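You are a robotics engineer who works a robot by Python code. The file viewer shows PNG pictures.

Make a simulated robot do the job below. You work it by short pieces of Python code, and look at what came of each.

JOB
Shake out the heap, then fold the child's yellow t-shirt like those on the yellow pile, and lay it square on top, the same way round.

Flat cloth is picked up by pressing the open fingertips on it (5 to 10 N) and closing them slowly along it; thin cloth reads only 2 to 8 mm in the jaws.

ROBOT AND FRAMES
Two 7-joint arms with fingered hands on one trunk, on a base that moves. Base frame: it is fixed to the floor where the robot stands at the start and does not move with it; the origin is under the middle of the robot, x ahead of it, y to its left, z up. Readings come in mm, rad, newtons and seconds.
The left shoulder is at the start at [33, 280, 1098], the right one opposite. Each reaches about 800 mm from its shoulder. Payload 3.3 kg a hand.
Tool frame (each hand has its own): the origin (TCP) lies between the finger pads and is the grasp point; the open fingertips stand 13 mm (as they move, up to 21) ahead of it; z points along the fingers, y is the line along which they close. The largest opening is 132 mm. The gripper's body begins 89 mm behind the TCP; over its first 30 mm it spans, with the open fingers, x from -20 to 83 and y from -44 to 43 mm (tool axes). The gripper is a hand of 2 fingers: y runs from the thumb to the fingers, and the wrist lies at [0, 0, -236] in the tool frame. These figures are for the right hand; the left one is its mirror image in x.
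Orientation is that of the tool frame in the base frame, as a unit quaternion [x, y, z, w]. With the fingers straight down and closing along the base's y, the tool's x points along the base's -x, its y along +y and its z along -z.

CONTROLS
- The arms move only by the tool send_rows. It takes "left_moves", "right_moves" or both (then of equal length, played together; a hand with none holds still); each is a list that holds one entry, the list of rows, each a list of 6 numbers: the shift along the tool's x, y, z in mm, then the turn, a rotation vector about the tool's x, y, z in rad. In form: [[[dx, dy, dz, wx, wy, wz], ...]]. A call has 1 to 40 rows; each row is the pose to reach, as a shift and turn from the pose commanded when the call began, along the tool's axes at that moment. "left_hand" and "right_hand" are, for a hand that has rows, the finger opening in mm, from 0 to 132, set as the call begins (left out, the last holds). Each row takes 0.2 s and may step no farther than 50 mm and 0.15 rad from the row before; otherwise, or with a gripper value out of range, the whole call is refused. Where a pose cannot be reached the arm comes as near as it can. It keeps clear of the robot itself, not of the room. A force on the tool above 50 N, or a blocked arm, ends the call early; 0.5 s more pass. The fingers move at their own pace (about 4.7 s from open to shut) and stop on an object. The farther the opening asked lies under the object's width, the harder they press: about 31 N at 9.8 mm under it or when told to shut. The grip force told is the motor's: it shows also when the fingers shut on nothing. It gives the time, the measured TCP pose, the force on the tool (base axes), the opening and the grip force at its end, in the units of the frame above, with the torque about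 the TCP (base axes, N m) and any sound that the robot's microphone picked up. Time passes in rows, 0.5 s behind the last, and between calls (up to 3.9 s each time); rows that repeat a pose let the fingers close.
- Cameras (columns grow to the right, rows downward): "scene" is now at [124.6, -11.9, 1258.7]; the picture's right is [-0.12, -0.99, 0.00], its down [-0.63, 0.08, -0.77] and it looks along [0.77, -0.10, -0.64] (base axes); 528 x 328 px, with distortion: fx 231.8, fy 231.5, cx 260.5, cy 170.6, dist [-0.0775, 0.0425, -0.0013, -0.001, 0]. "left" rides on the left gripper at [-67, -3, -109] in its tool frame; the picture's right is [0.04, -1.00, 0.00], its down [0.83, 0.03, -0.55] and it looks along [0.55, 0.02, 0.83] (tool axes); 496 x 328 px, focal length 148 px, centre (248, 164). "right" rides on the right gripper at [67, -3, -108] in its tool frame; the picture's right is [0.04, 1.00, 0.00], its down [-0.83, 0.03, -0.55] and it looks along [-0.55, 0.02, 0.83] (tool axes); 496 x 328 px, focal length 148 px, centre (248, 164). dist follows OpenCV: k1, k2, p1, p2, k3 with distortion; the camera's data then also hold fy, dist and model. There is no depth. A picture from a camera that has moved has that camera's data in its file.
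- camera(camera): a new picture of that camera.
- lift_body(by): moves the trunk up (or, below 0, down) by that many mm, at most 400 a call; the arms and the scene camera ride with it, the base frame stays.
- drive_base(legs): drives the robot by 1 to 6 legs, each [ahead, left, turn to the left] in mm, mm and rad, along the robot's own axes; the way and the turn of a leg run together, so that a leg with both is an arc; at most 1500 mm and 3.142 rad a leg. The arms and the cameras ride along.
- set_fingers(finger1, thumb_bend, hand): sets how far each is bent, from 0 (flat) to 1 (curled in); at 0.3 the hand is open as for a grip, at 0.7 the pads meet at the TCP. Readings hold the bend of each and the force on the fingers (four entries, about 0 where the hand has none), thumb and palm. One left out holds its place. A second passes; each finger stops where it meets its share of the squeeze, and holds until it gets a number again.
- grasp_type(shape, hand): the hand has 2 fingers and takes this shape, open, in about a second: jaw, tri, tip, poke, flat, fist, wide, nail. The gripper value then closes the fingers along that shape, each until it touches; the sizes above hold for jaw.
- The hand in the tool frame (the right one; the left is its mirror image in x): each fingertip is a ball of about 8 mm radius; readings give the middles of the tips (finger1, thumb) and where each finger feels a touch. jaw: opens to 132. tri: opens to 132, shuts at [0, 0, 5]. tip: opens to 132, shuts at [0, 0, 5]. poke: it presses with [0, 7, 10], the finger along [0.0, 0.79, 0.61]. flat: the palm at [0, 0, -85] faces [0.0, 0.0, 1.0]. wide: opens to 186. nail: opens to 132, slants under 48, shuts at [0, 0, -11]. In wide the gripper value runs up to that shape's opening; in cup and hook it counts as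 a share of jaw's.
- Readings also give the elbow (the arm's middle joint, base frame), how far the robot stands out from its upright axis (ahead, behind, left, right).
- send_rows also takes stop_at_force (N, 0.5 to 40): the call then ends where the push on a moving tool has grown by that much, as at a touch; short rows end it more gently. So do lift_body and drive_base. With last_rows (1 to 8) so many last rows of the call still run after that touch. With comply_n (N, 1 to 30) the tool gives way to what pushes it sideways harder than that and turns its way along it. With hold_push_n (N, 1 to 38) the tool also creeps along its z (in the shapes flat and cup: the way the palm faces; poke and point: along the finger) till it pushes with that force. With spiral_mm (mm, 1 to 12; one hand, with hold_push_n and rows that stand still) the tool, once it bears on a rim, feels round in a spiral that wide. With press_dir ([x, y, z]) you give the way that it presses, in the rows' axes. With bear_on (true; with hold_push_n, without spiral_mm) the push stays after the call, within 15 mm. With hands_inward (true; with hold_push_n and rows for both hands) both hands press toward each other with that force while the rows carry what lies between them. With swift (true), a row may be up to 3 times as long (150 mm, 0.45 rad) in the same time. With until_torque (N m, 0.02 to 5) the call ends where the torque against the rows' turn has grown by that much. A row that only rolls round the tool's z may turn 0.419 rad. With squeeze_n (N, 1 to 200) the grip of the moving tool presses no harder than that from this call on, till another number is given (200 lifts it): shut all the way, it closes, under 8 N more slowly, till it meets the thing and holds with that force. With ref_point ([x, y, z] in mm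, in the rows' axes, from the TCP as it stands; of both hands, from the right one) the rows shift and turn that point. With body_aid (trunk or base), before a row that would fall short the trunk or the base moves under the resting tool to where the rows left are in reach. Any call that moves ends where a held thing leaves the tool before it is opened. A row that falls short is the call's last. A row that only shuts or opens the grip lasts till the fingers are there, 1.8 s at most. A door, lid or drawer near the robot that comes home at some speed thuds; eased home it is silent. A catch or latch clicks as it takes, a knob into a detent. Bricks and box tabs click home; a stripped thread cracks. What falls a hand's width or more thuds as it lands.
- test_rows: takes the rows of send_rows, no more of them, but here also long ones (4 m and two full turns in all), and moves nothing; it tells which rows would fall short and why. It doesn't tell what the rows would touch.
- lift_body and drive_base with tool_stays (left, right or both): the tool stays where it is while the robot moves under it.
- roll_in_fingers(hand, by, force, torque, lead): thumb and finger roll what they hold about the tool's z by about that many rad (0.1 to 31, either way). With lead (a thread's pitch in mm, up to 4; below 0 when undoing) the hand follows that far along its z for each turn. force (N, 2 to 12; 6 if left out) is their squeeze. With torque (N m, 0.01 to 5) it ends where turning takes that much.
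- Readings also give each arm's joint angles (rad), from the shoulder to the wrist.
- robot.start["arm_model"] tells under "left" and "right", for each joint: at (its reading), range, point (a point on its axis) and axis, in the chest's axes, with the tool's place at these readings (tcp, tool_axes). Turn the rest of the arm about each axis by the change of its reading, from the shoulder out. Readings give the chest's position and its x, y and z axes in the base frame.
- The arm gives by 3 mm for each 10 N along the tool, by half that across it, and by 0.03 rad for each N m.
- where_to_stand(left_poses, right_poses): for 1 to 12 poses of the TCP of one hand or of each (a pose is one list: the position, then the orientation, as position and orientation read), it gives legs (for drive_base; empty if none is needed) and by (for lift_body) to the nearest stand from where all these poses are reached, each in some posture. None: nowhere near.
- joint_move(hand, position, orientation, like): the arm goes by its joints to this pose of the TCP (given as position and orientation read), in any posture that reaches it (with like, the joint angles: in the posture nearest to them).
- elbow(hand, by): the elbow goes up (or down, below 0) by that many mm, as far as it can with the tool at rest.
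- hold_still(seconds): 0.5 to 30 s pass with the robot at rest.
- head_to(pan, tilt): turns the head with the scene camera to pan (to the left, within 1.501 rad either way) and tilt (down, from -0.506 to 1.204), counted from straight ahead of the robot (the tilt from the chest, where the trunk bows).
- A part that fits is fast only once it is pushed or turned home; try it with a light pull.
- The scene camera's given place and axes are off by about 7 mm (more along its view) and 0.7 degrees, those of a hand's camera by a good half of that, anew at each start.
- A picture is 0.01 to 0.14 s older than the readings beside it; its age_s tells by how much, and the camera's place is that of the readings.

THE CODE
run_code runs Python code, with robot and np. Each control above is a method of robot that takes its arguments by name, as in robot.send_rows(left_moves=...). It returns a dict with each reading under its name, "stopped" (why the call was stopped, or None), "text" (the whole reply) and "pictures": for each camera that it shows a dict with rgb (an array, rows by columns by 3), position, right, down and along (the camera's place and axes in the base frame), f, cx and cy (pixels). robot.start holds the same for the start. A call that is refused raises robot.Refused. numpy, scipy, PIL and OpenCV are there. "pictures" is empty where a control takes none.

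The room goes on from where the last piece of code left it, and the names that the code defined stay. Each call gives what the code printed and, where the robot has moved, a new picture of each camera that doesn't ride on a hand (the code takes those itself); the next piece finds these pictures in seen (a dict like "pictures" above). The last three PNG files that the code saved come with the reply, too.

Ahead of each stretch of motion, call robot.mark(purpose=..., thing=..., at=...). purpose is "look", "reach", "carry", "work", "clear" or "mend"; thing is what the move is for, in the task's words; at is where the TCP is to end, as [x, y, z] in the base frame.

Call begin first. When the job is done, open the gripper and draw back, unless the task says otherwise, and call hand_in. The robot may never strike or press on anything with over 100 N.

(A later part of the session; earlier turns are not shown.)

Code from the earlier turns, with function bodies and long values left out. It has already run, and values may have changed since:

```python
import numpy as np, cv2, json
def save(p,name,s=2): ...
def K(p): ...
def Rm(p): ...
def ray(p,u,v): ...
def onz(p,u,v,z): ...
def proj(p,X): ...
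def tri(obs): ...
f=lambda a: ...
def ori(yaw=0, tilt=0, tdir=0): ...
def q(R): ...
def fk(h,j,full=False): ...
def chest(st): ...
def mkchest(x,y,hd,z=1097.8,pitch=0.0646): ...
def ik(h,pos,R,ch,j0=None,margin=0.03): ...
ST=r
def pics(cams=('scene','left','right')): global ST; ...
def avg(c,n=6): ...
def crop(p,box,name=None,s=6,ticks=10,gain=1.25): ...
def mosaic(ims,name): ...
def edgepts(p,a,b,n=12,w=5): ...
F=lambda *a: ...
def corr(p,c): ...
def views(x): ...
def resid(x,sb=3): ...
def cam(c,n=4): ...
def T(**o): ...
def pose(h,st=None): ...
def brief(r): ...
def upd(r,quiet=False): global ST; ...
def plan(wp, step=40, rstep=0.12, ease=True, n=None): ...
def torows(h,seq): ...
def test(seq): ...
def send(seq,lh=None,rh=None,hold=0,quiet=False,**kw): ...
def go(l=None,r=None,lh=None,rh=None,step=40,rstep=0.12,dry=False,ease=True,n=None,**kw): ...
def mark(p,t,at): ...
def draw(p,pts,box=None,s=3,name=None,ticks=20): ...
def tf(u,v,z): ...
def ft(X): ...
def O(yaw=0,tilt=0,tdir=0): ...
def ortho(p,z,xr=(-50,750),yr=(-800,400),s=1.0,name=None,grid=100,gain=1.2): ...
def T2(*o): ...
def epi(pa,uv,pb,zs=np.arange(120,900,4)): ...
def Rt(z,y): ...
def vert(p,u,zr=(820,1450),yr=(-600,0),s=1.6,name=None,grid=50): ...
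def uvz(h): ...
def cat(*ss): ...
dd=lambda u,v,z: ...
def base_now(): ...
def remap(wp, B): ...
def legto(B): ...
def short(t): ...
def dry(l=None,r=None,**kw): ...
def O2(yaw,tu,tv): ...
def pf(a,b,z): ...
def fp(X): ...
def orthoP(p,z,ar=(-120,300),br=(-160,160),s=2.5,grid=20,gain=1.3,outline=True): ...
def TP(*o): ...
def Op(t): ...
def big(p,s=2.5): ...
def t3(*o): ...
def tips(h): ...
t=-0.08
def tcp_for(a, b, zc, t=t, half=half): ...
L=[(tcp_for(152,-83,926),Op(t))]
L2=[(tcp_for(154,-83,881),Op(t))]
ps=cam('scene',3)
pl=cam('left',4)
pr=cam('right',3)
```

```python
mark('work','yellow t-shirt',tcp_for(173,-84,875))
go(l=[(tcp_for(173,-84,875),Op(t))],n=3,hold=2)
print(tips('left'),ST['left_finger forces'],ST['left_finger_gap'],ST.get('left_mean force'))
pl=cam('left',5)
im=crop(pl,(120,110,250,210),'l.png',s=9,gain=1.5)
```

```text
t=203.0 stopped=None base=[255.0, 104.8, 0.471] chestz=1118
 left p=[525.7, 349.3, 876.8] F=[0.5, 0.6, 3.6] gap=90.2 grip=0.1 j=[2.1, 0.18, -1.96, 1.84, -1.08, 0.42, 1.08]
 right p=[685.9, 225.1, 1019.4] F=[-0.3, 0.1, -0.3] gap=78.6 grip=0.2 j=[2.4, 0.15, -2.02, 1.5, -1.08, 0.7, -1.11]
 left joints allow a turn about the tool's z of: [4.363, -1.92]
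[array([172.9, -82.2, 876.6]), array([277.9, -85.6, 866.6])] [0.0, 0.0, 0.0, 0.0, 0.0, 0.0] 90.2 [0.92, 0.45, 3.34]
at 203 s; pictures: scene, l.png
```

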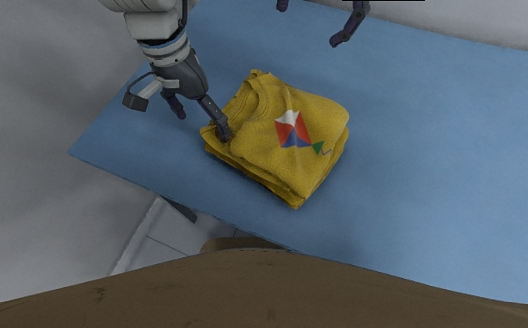

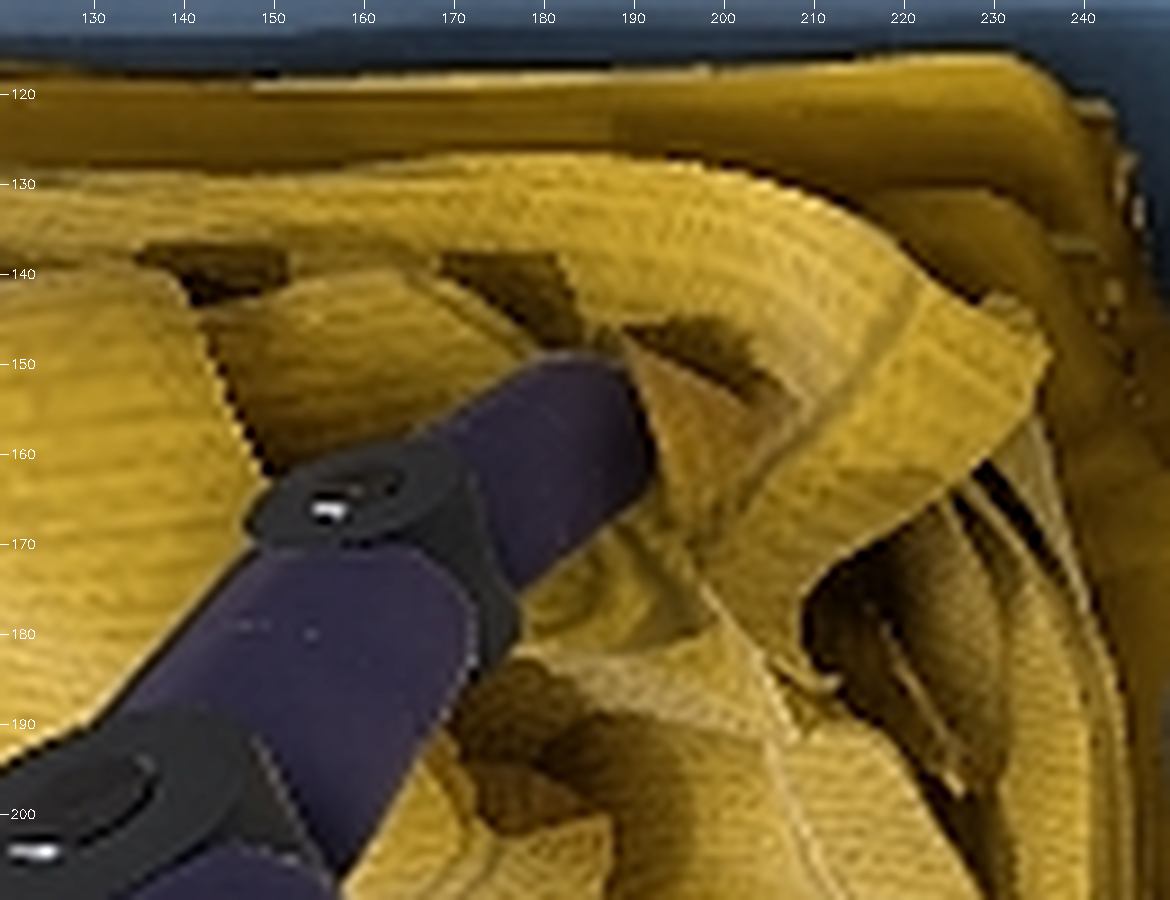

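```python
mark('work','yellow t-shirt',tcp_for(188,-84,876))
go(l=[(tcp_for(188,-84,876),Op(t))],n=5)
print(tips('left'),ST['left_finger forces'],ST['left_finger_gap'])
ps=cam('scene',3); pl=cam('left',4); pr=cam('right',3)
im=crop(pl,(60,95,260,230),'l.png',s=6,gain=1.4)
im=crop(pr,(190,95,360,220),'r.png',s=6,gain=1.0)
im=crop(ps,(180,45,370,220),'s.png',s=6)
```

```text
t=204.3 stopped=None base=[255.0, 104.8, 0.471] chestz=1118
 left p=[527.4, 364.2, 875.7] F=[0.4, -1.0, 0.8] gap=89.0 grip=0.0 j=[2.1, 0.19, -1.98, 1.82, -1.09, 0.42, 1.03]
 right p=[686.0, 225.0, 1019.4] F=[-0.2, 0.0, -0.2] gap=78.6 grip=0.0 j=[2.4, 0.15, -2.02, 1.5, -1.08, 0.7, -1.11]
 left joints allow a turn about the tool's z of: [4.189, -2.094]
[array([189.1, -83.3, 874.5]), array([294.3, -86.4, 866.9])] [0.1, 0.0, 0.1, 0.0, 0.0, 0.1] 89.0
at 204 s; pictures: scene, l.png, r.png, s.png
```

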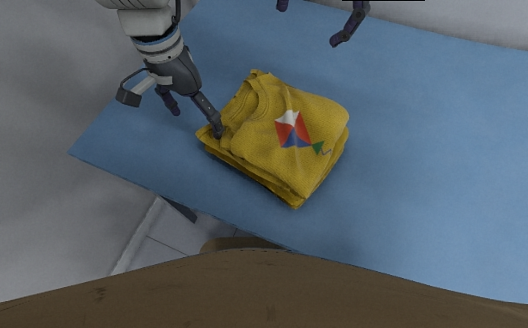

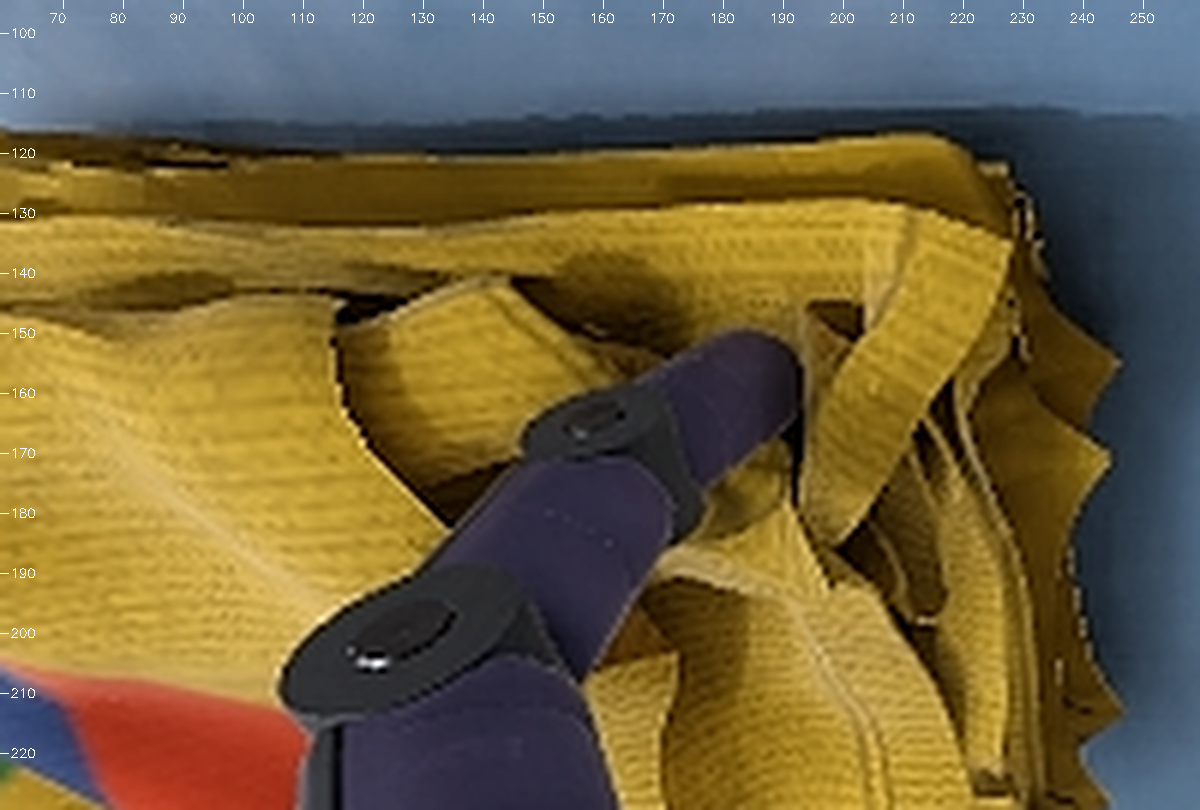

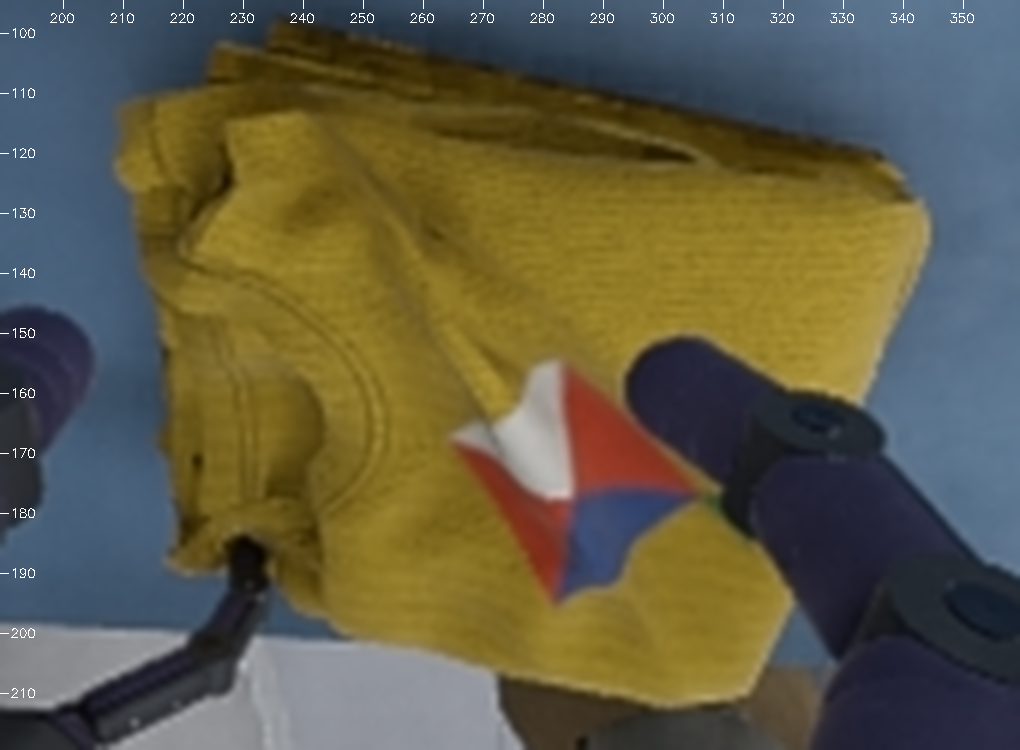

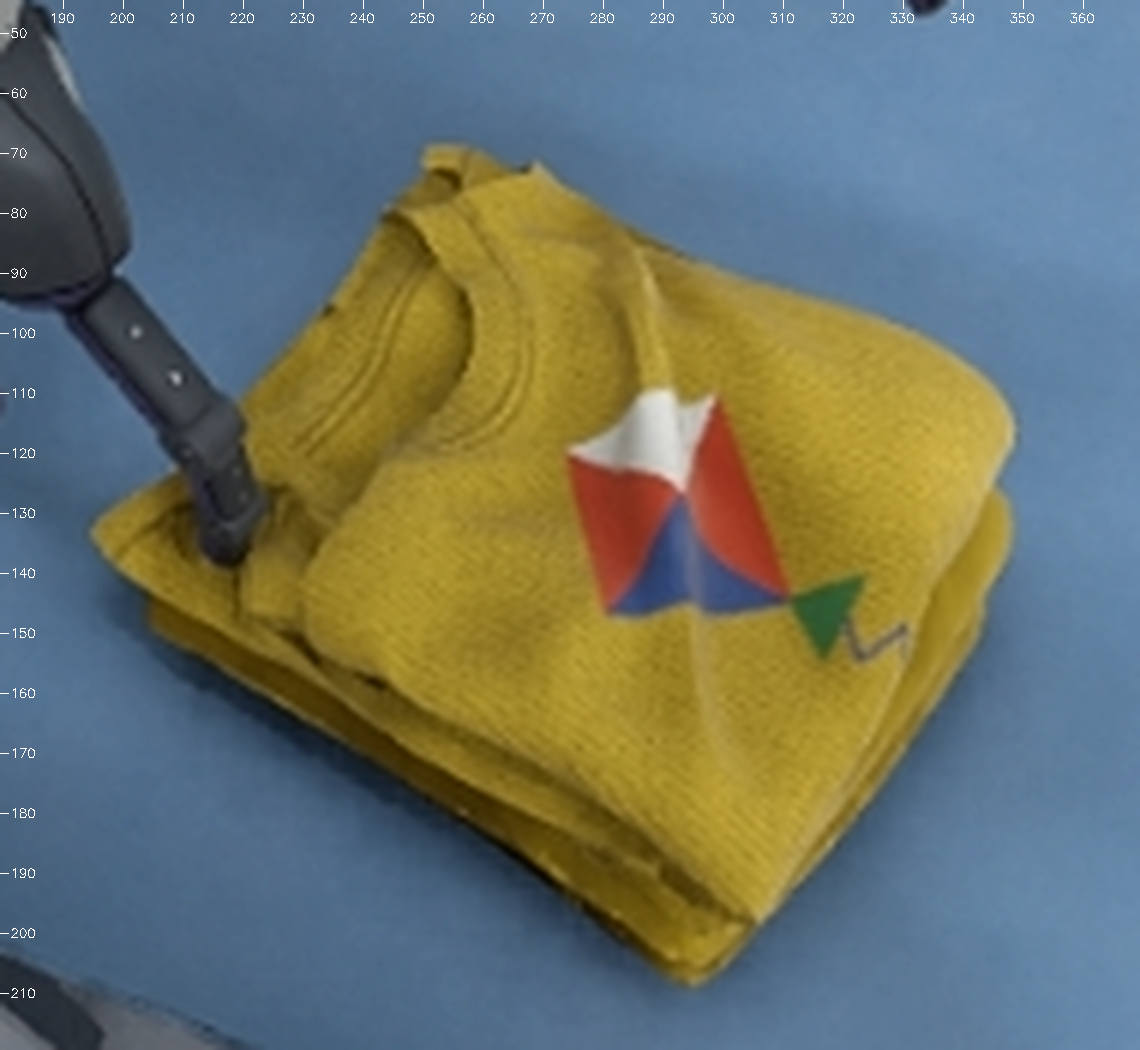

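```python
t2=0.12
P=tcp_for(144,-87,877,t=t2,half=20)
print(fp(P))
L=[(tcp_for(188,-84,900),Op(t)),(pf(225,-85,922),Op(-0.03)),(P+np.array([0,0,34]),Op(t2))]
d=dry(l=L,step=12); print(d)
if d=='OK':
    mark('reach','yellow t-shirt',P)
    go(l=L,lh=23,step=12)
    print(tips('left'),ST['left_finger_gap'])
    ps=cam('scene',3); pl=cam('left',6); pr=cam('right',3)
    im=crop(pl,(185,100,315,200),'l.png',s=9,gain=1.5)
    mosaic([orthoP(pl,886,(60,250),(-130,20),s=5.5,gain=1.5)],'r.png')
    im=crop(ps,(180,45,370,220),'s.png',s=6)
```

```text
[163.2 -86.9 884.4]
OK
t=207.3 stopped=None base=[255.0, 104.8, 0.471] chestz=1118
 left p=[512.3, 287.4, 918.2] F=[0.3, -0.1, 0.2] gap=22.6 grip=0.1 j=[2.26, -0.12, -1.82, 1.84, -1.21, 0.49, 1.35]
 right p=[686.1, 224.6, 1019.3] F=[-0.3, 0.1, -0.4] gap=78.6 grip=0.0 j=[2.4, 0.15, -2.02, 1.49, -1.08, 0.7, -1.11]
 left joints allow a turn about the tool's z of: [4.538, -1.745]
[array([145.5, -85.9, 911.5]), array([183.5, -87.3, 915.9])] 22.6
at 207 s; pictures: scene, l.png, r.png, s.png
```

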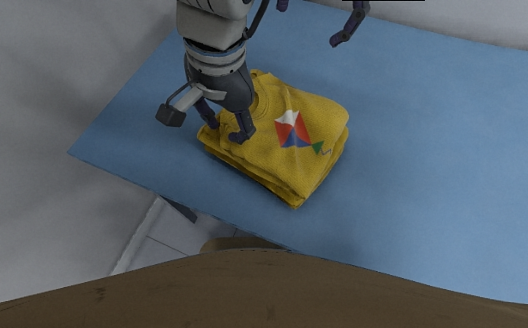

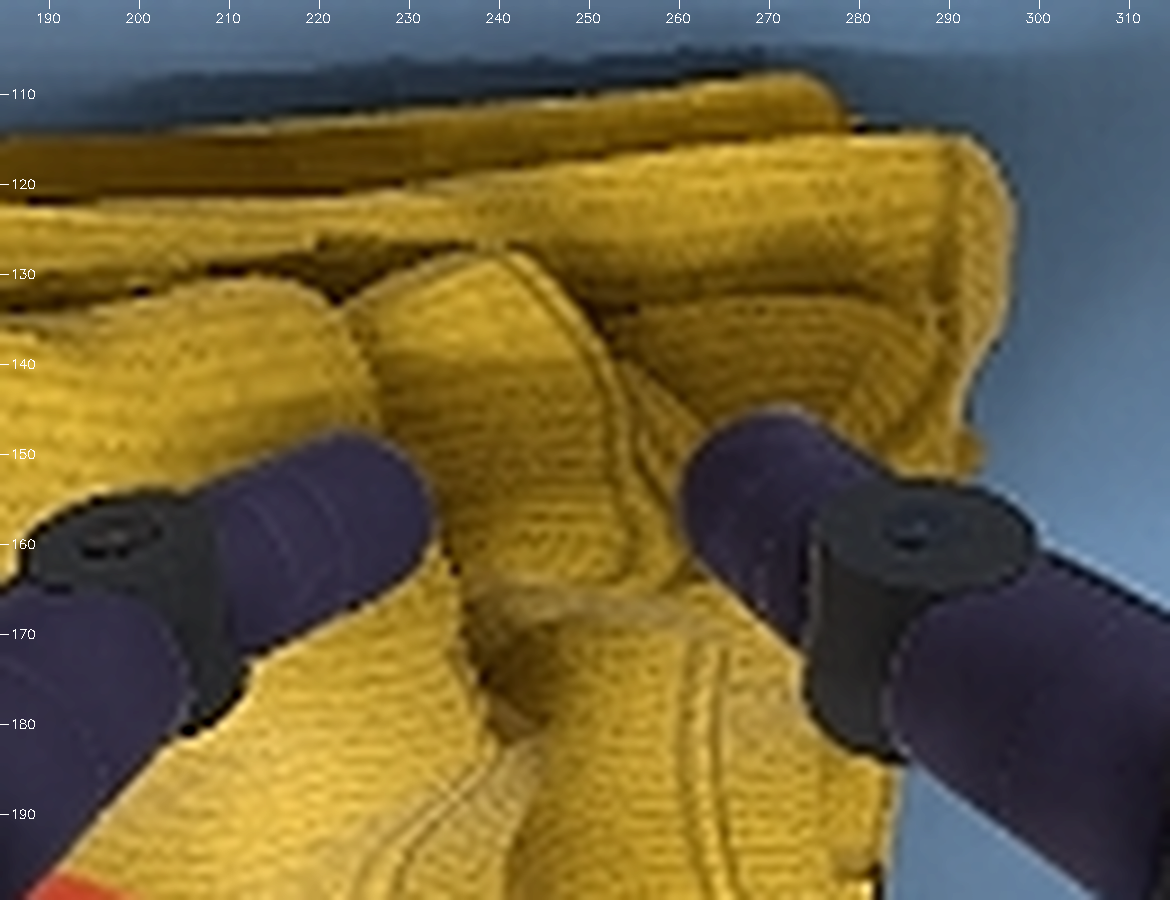

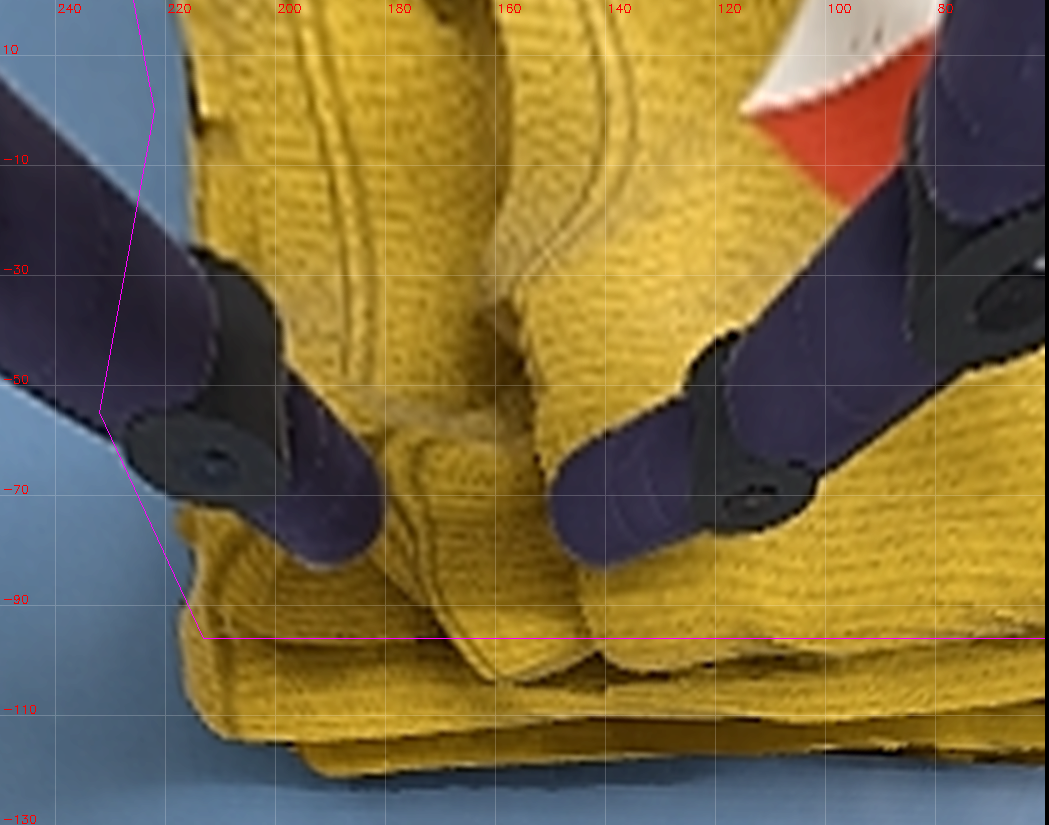

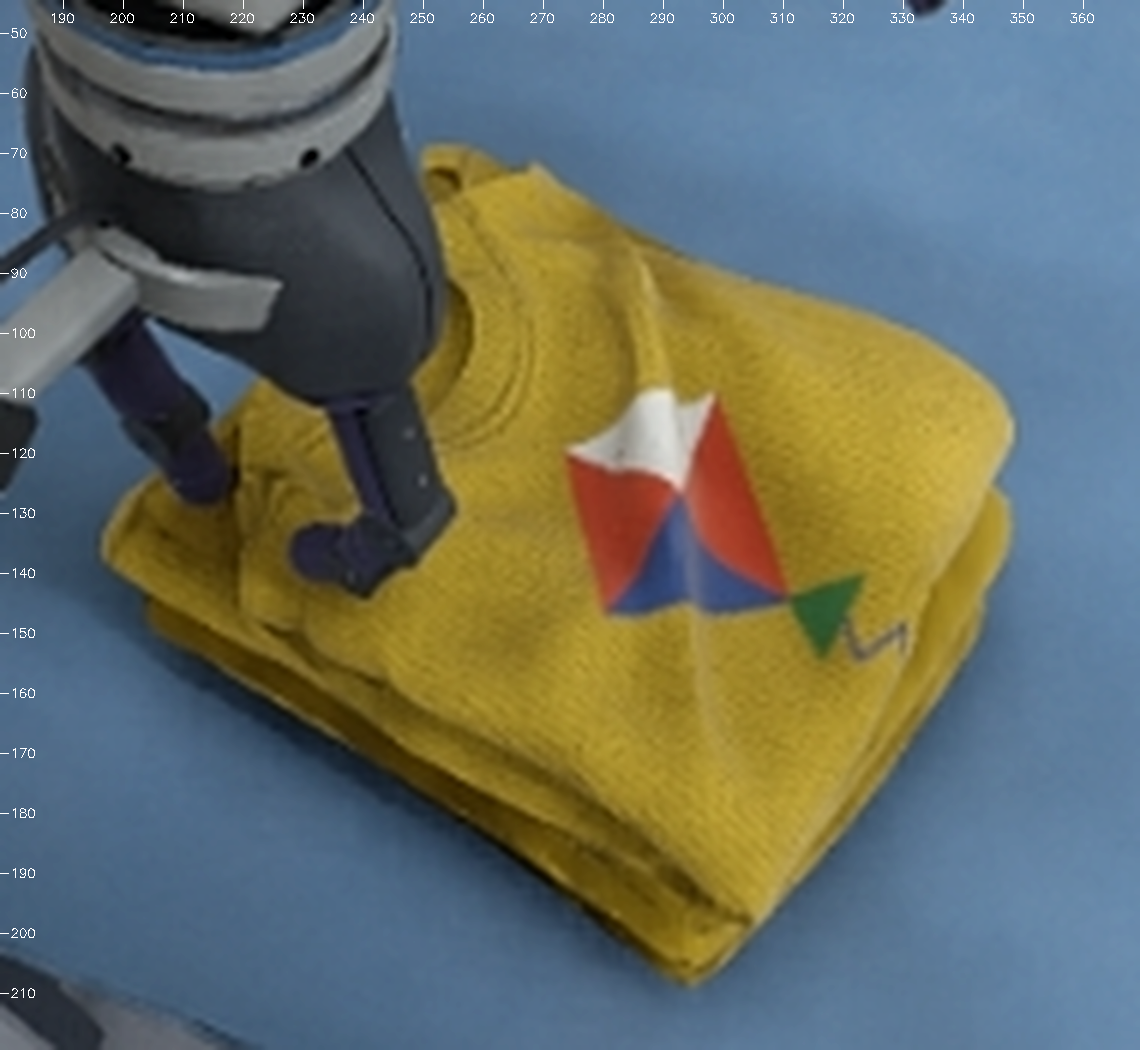

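```python
P=tcp_for(151,-84,877,t=t2,half=20)
mark('reach','yellow t-shirt',P)
go(l=[(P+np.array([0,0,20]),Op(t2)),(P,Op(t2))],step=7)
print(tips('left'),ST['left_finger_gap'],ST['left_ft_force'])
ps=cam('scene',3); pl=cam('left',6); pr=cam('right',3)
im=crop(pl,(185,105,315,205),'l.png',s=9,gain=1.5)
im=crop(pr,(205,155,275,215),'r.png',s=12,gain=1.2)
im=crop(ps,(185,100,265,170),'s.png',s=12,gain=1.5)
```

```text
t=209.2 stopped=None base=[255.0, 104.8, 0.471] chestz=1118
 left p=[516.9, 294.1, 886.0] F=[0.0, -0.4, 4.0] gap=22.2 grip=0.0 j=[2.18, -0.12, -1.88, 1.84, -1.18, 0.4, 1.34]
 right p=[686.1, 224.5, 1019.4] F=[-0.4, 0.1, -0.4] gap=78.6 grip=0.0 j=[2.4, 0.15, -2.02, 1.49, -1.08, 0.7, -1.11]
 left joints allow a turn about the tool's z of: [3.316, -1.745]
[array([153.3, -83.2, 878.8]), array([190.8, -83.9, 883.6])] 22.2 [0.0, -0.4, 4.0]
at 209 s; pictures: scene, l.png, r.png, s.png
```

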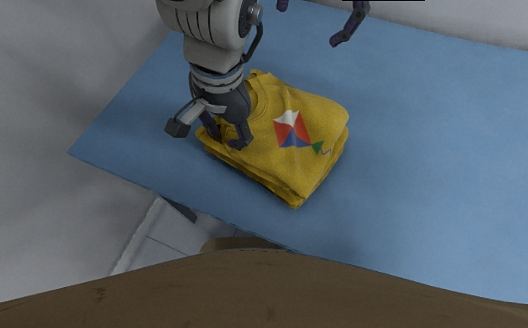

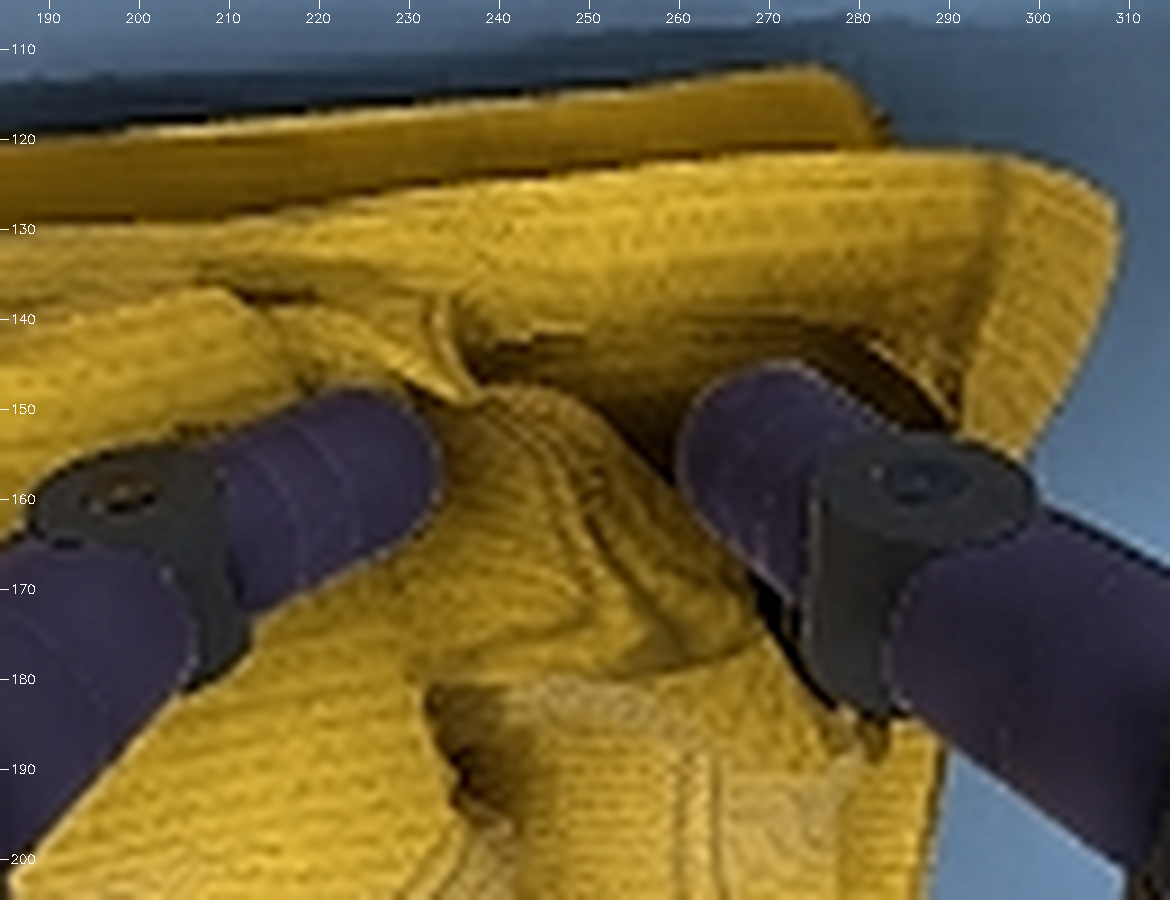

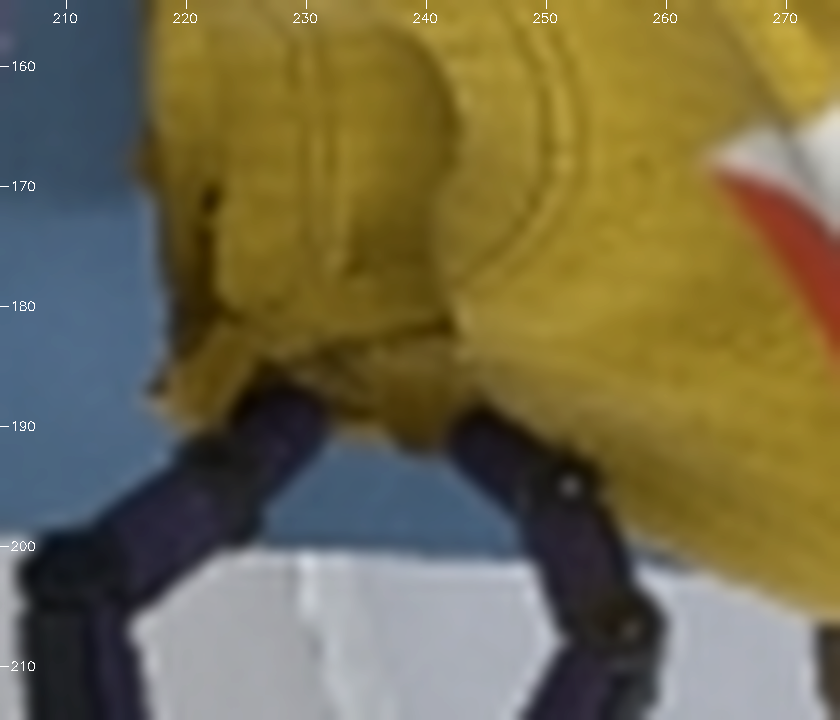

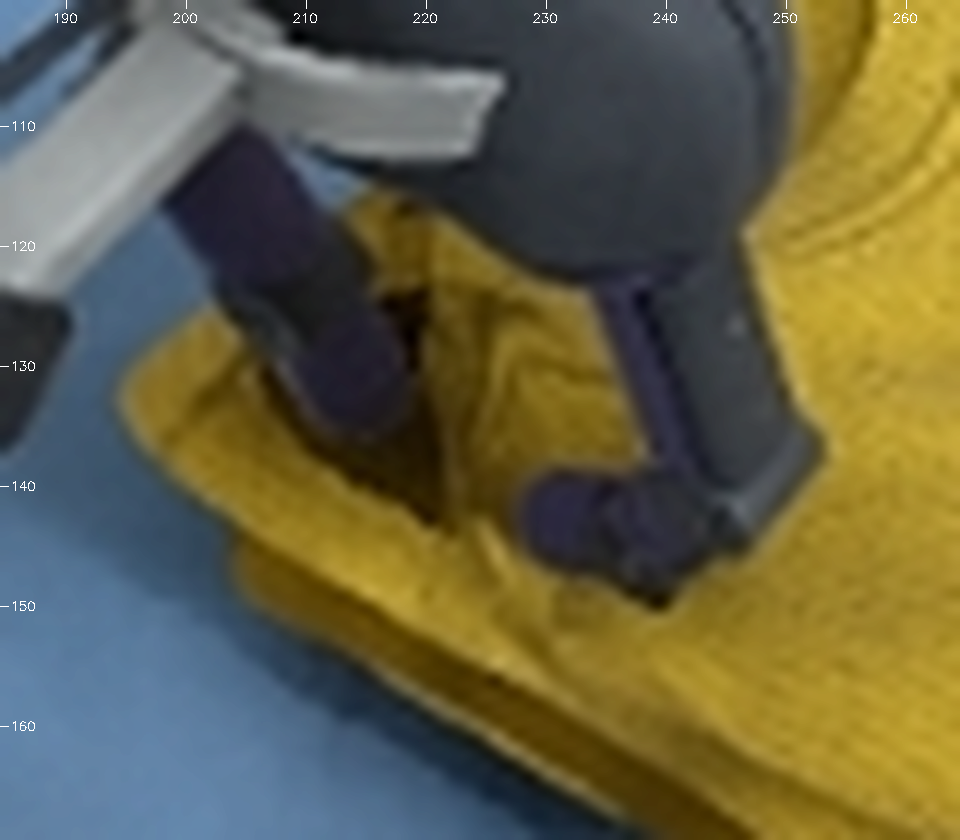

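```python
P1=pf(165,-82,883.5)
mark('work','yellow t-shirt',P1)
go(l=[(P1,Op(0.03))],lh=0,n=4,hold=3,ease=False,squeeze_n=15)
print(tips('left'),ST['left_finger_gap'],ST['left_ft_force'],ST['left_gripper_force'])
ps=cam('scene',3); pl=cam('left',6); pr=cam('right',3)
im=crop(pl,(185,105,315,205),'l.png',s=9,gain=1.5)
im=crop(pr,(205,155,275,215),'r.png',s=12,gain=1.2)
im=crop(ps,(185,100,265,170),'s.png',s=12,gain=1.5)
```

```text
t=210.7 stopped=None base=[255.0, 104.8, 0.471] chestz=1118
 left p=[517.0, 289.2, 883.7] F=[-0.4, 0.3, 5.8] gap=0.0 grip=15.1 j=[2.15, -0.07, -1.87, 1.83, -1.14, 0.41, 1.3]
 right p=[686.0, 224.7, 1019.4] F=[-0.3, 0.1, -0.5] gap=78.6 grip=0.0 j=[2.4, 0.15, -2.02, 1.49, -1.08, 0.7, -1.11]
 left joints allow a turn about the tool's z of: [4.363, -1.745]
[array([156.3, -81.9, 877.9]), array([171.3, -82.9, 878.1])] 0.0 [-0.4, 0.3, 5.8] 15.1
at 212 s; pictures: scene, l.png, r.png, s.png
```

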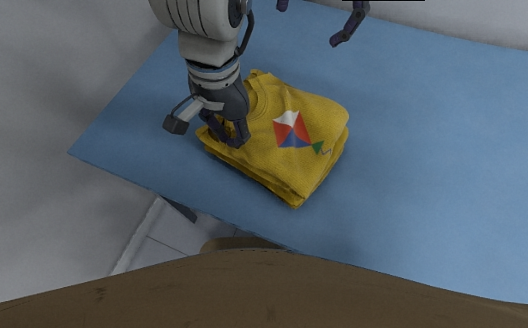

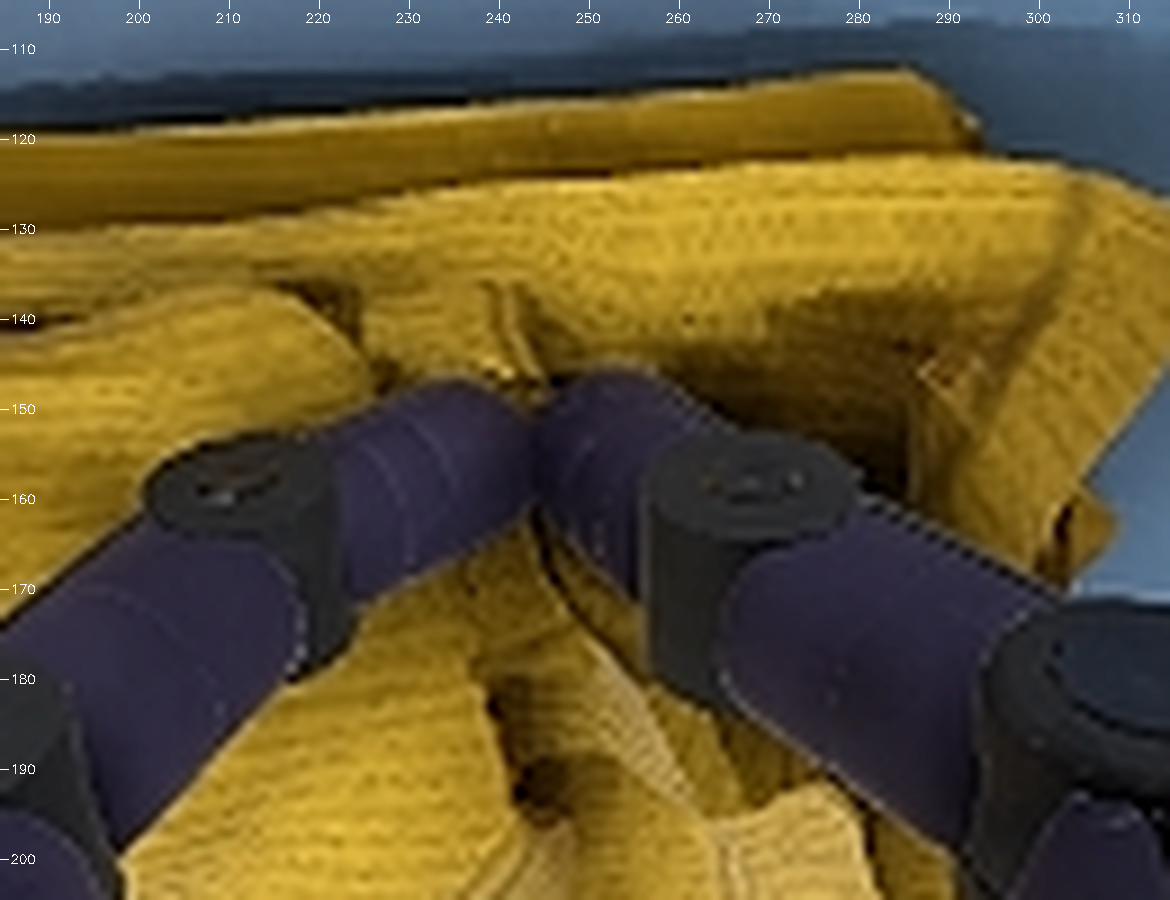

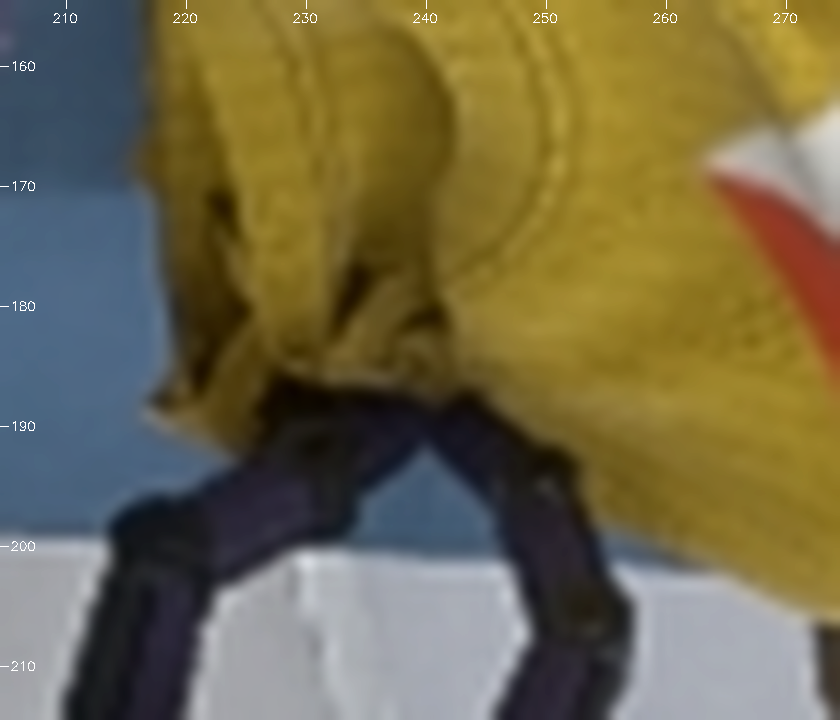

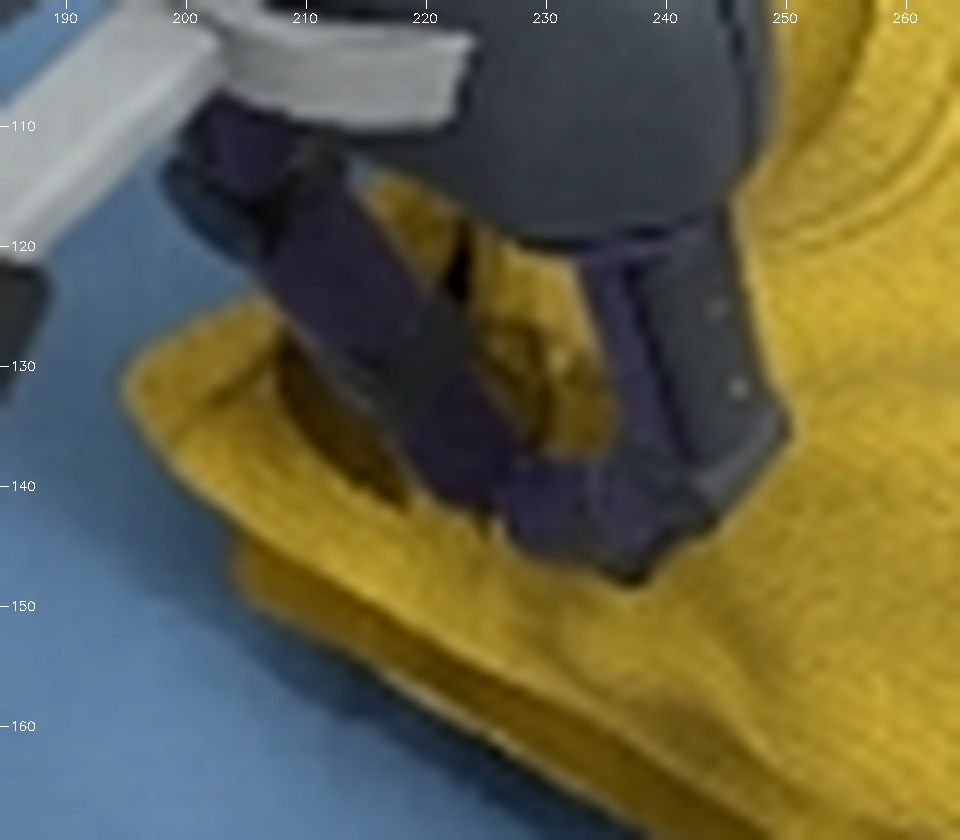

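```python
P2=pf(177,-82,884.5)
mark('work','yellow t-shirt',P2)
go(l=[(P2,Op(0.03))],n=4)
print(tips('left'),ST['left_finger_gap'],ST['left_ft_force'],ST['left_gripper_force'])
ps=cam('scene',3); pl=cam('left',6); pr=cam('right',3)
im=crop(pl,(160,105,320,215),'l.png',s=7.5,gain=1.5)
im=crop(pr,(190,95,360,220),'r.png',s=6,gain=1.0)
im=crop(ps,(180,45,370,220),'s.png',s=6)
```

```text
t=213.6 stopped=None base=[255.0, 104.8, 0.471] chestz=1118
 left p=[519.1, 300.1, 883.2] F=[0.5, -1.3, 1.5] gap=0.0 grip=15.1 j=[2.14, -0.03, -1.89, 1.84, -1.14, 0.4, 1.28]
 right p=[686.0, 224.6, 1019.5] F=[-0.5, 0.0, -0.5] gap=78.6 grip=0.0 j=[2.4, 0.15, -2.02, 1.49, -1.08, 0.7, -1.11]
 left joints allow a turn about the tool's z of: [4.538, -1.745]
[array([169.7, -82.1, 878.1]), array([179.3, -82.6, 878.1])] 0.0 [0.5, -1.3, 1.5] 15.1
at 214 s; pictures: scene, l.png, r.png, s.png
```

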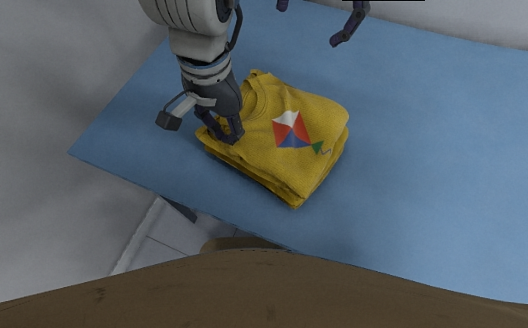

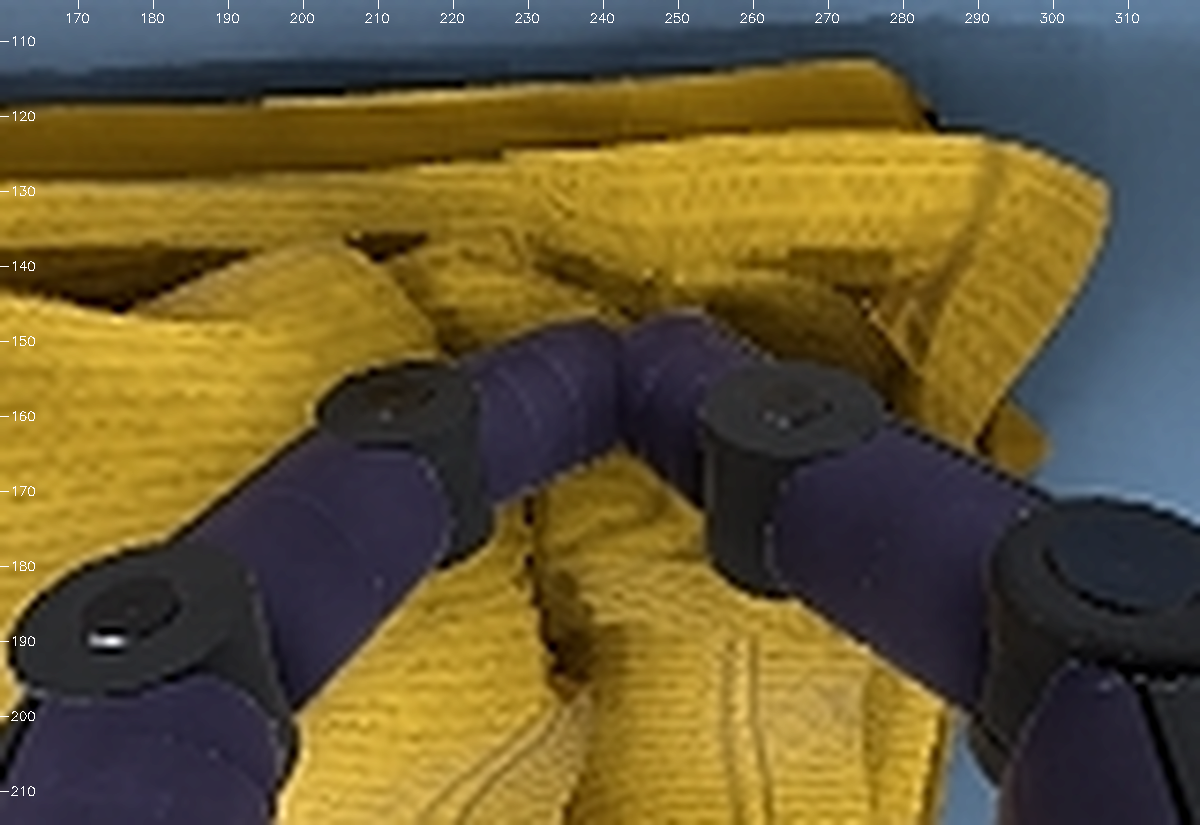

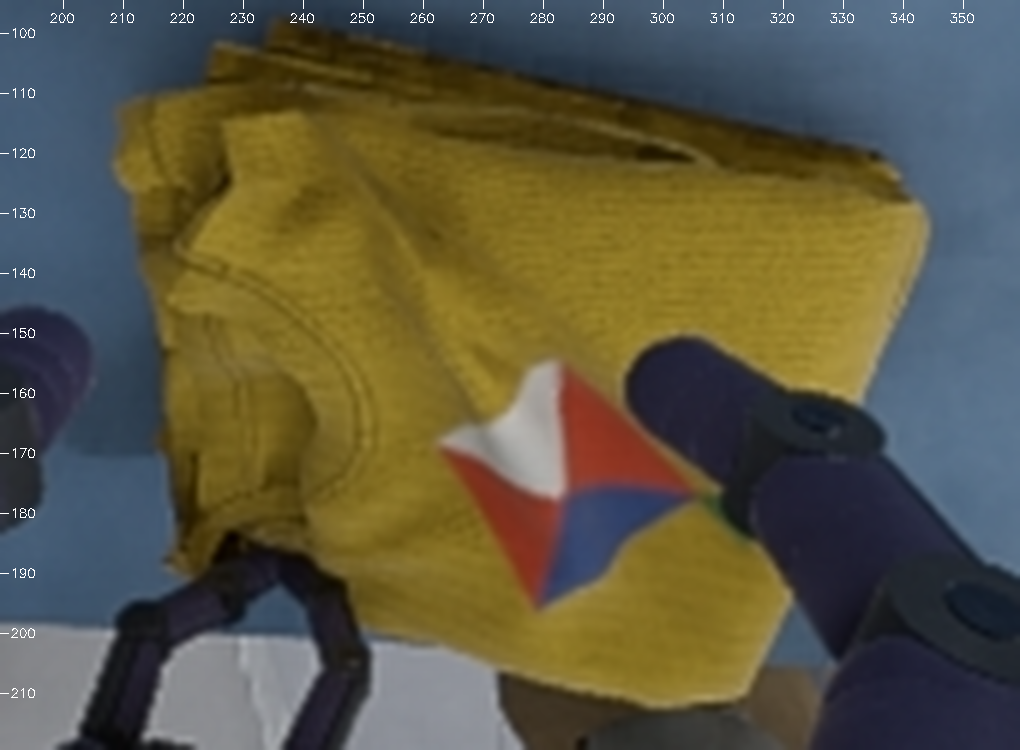

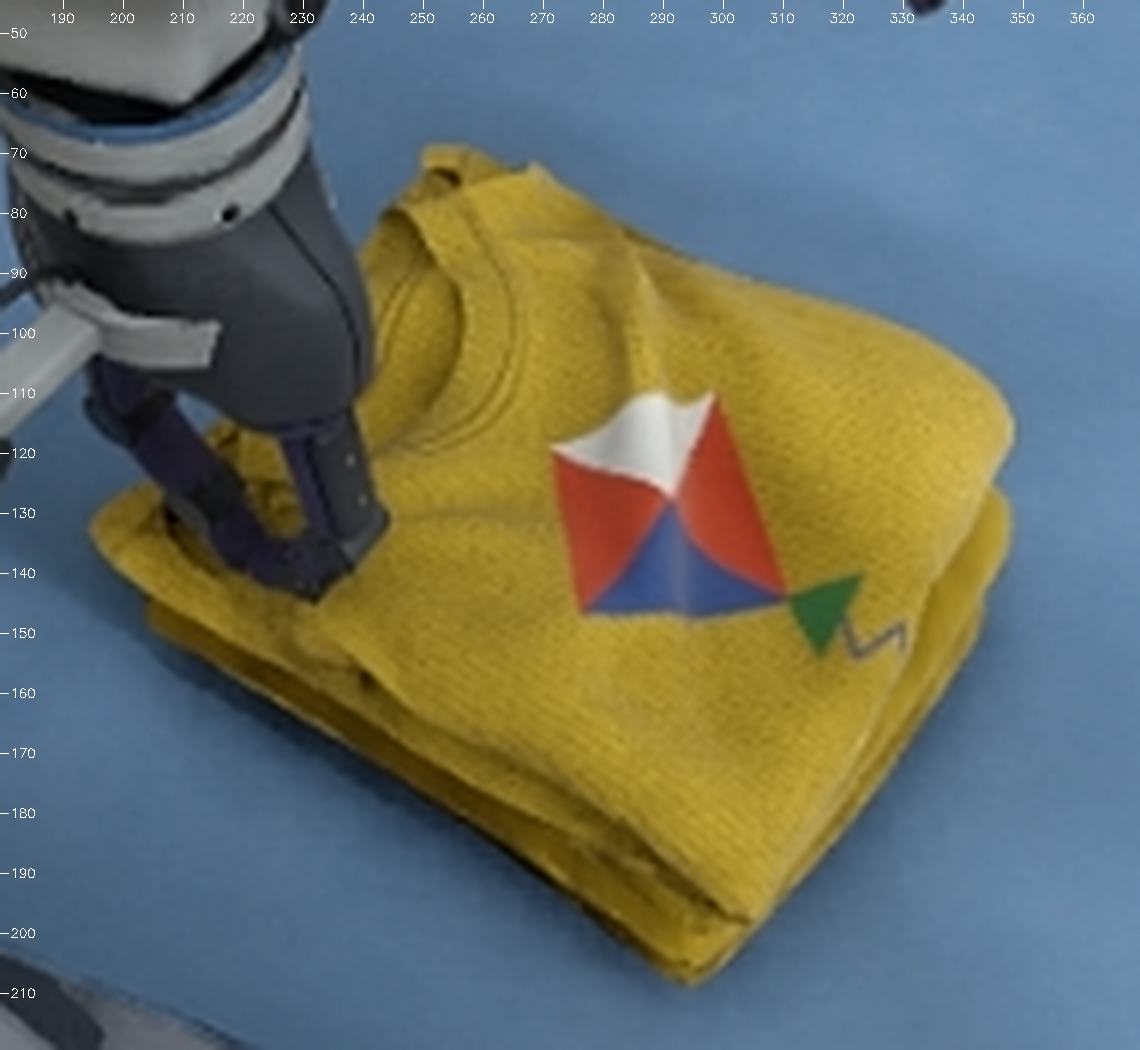

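```python
P3=pf(191,-82,882.5)
mark('work','yellow t-shirt',P3)
go(l=[(P3,Op(0.06))],n=4)
print(tips('left'),ST['left_finger_gap'],ST['left_ft_force'],ST['left_gripper_force'])
ps=cam('scene',3); pl=cam('left',6); pr=cam('right',3)
im=crop(pl,(150,105,310,215),'l.png',s=7.5,gain=1.5)
im=crop(pr,(190,95,360,220),'r.png',s=6,gain=1.0)
im=crop(ps,(180,45,370,220),'s.png',s=6)
```

```text
t=214.7 stopped=None base=[255.0, 104.8, 0.471] chestz=1118
 left p=[521.1, 314.0, 882.7] F=[0.2, -1.4, 1.4] gap=0.0 grip=14.8 j=[2.15, -0.02, -1.91, 1.84, -1.16, 0.4, 1.26]
 right p=[686.1, 224.7, 1019.4] F=[-0.3, 0.1, -0.5] gap=78.6 grip=0.0 j=[2.4, 0.15, -2.02, 1.49, -1.08, 0.7, -1.11]
 left joints allow a turn about the tool's z of: [4.538, -1.745]
[array([183.9, -82.4, 877.4]), array([193.4, -82.9, 877.7])] 0.0 [0.2, -1.4, 1.4] 14.8
at 215 s; pictures: scene, l.png, r.png, s.png
```

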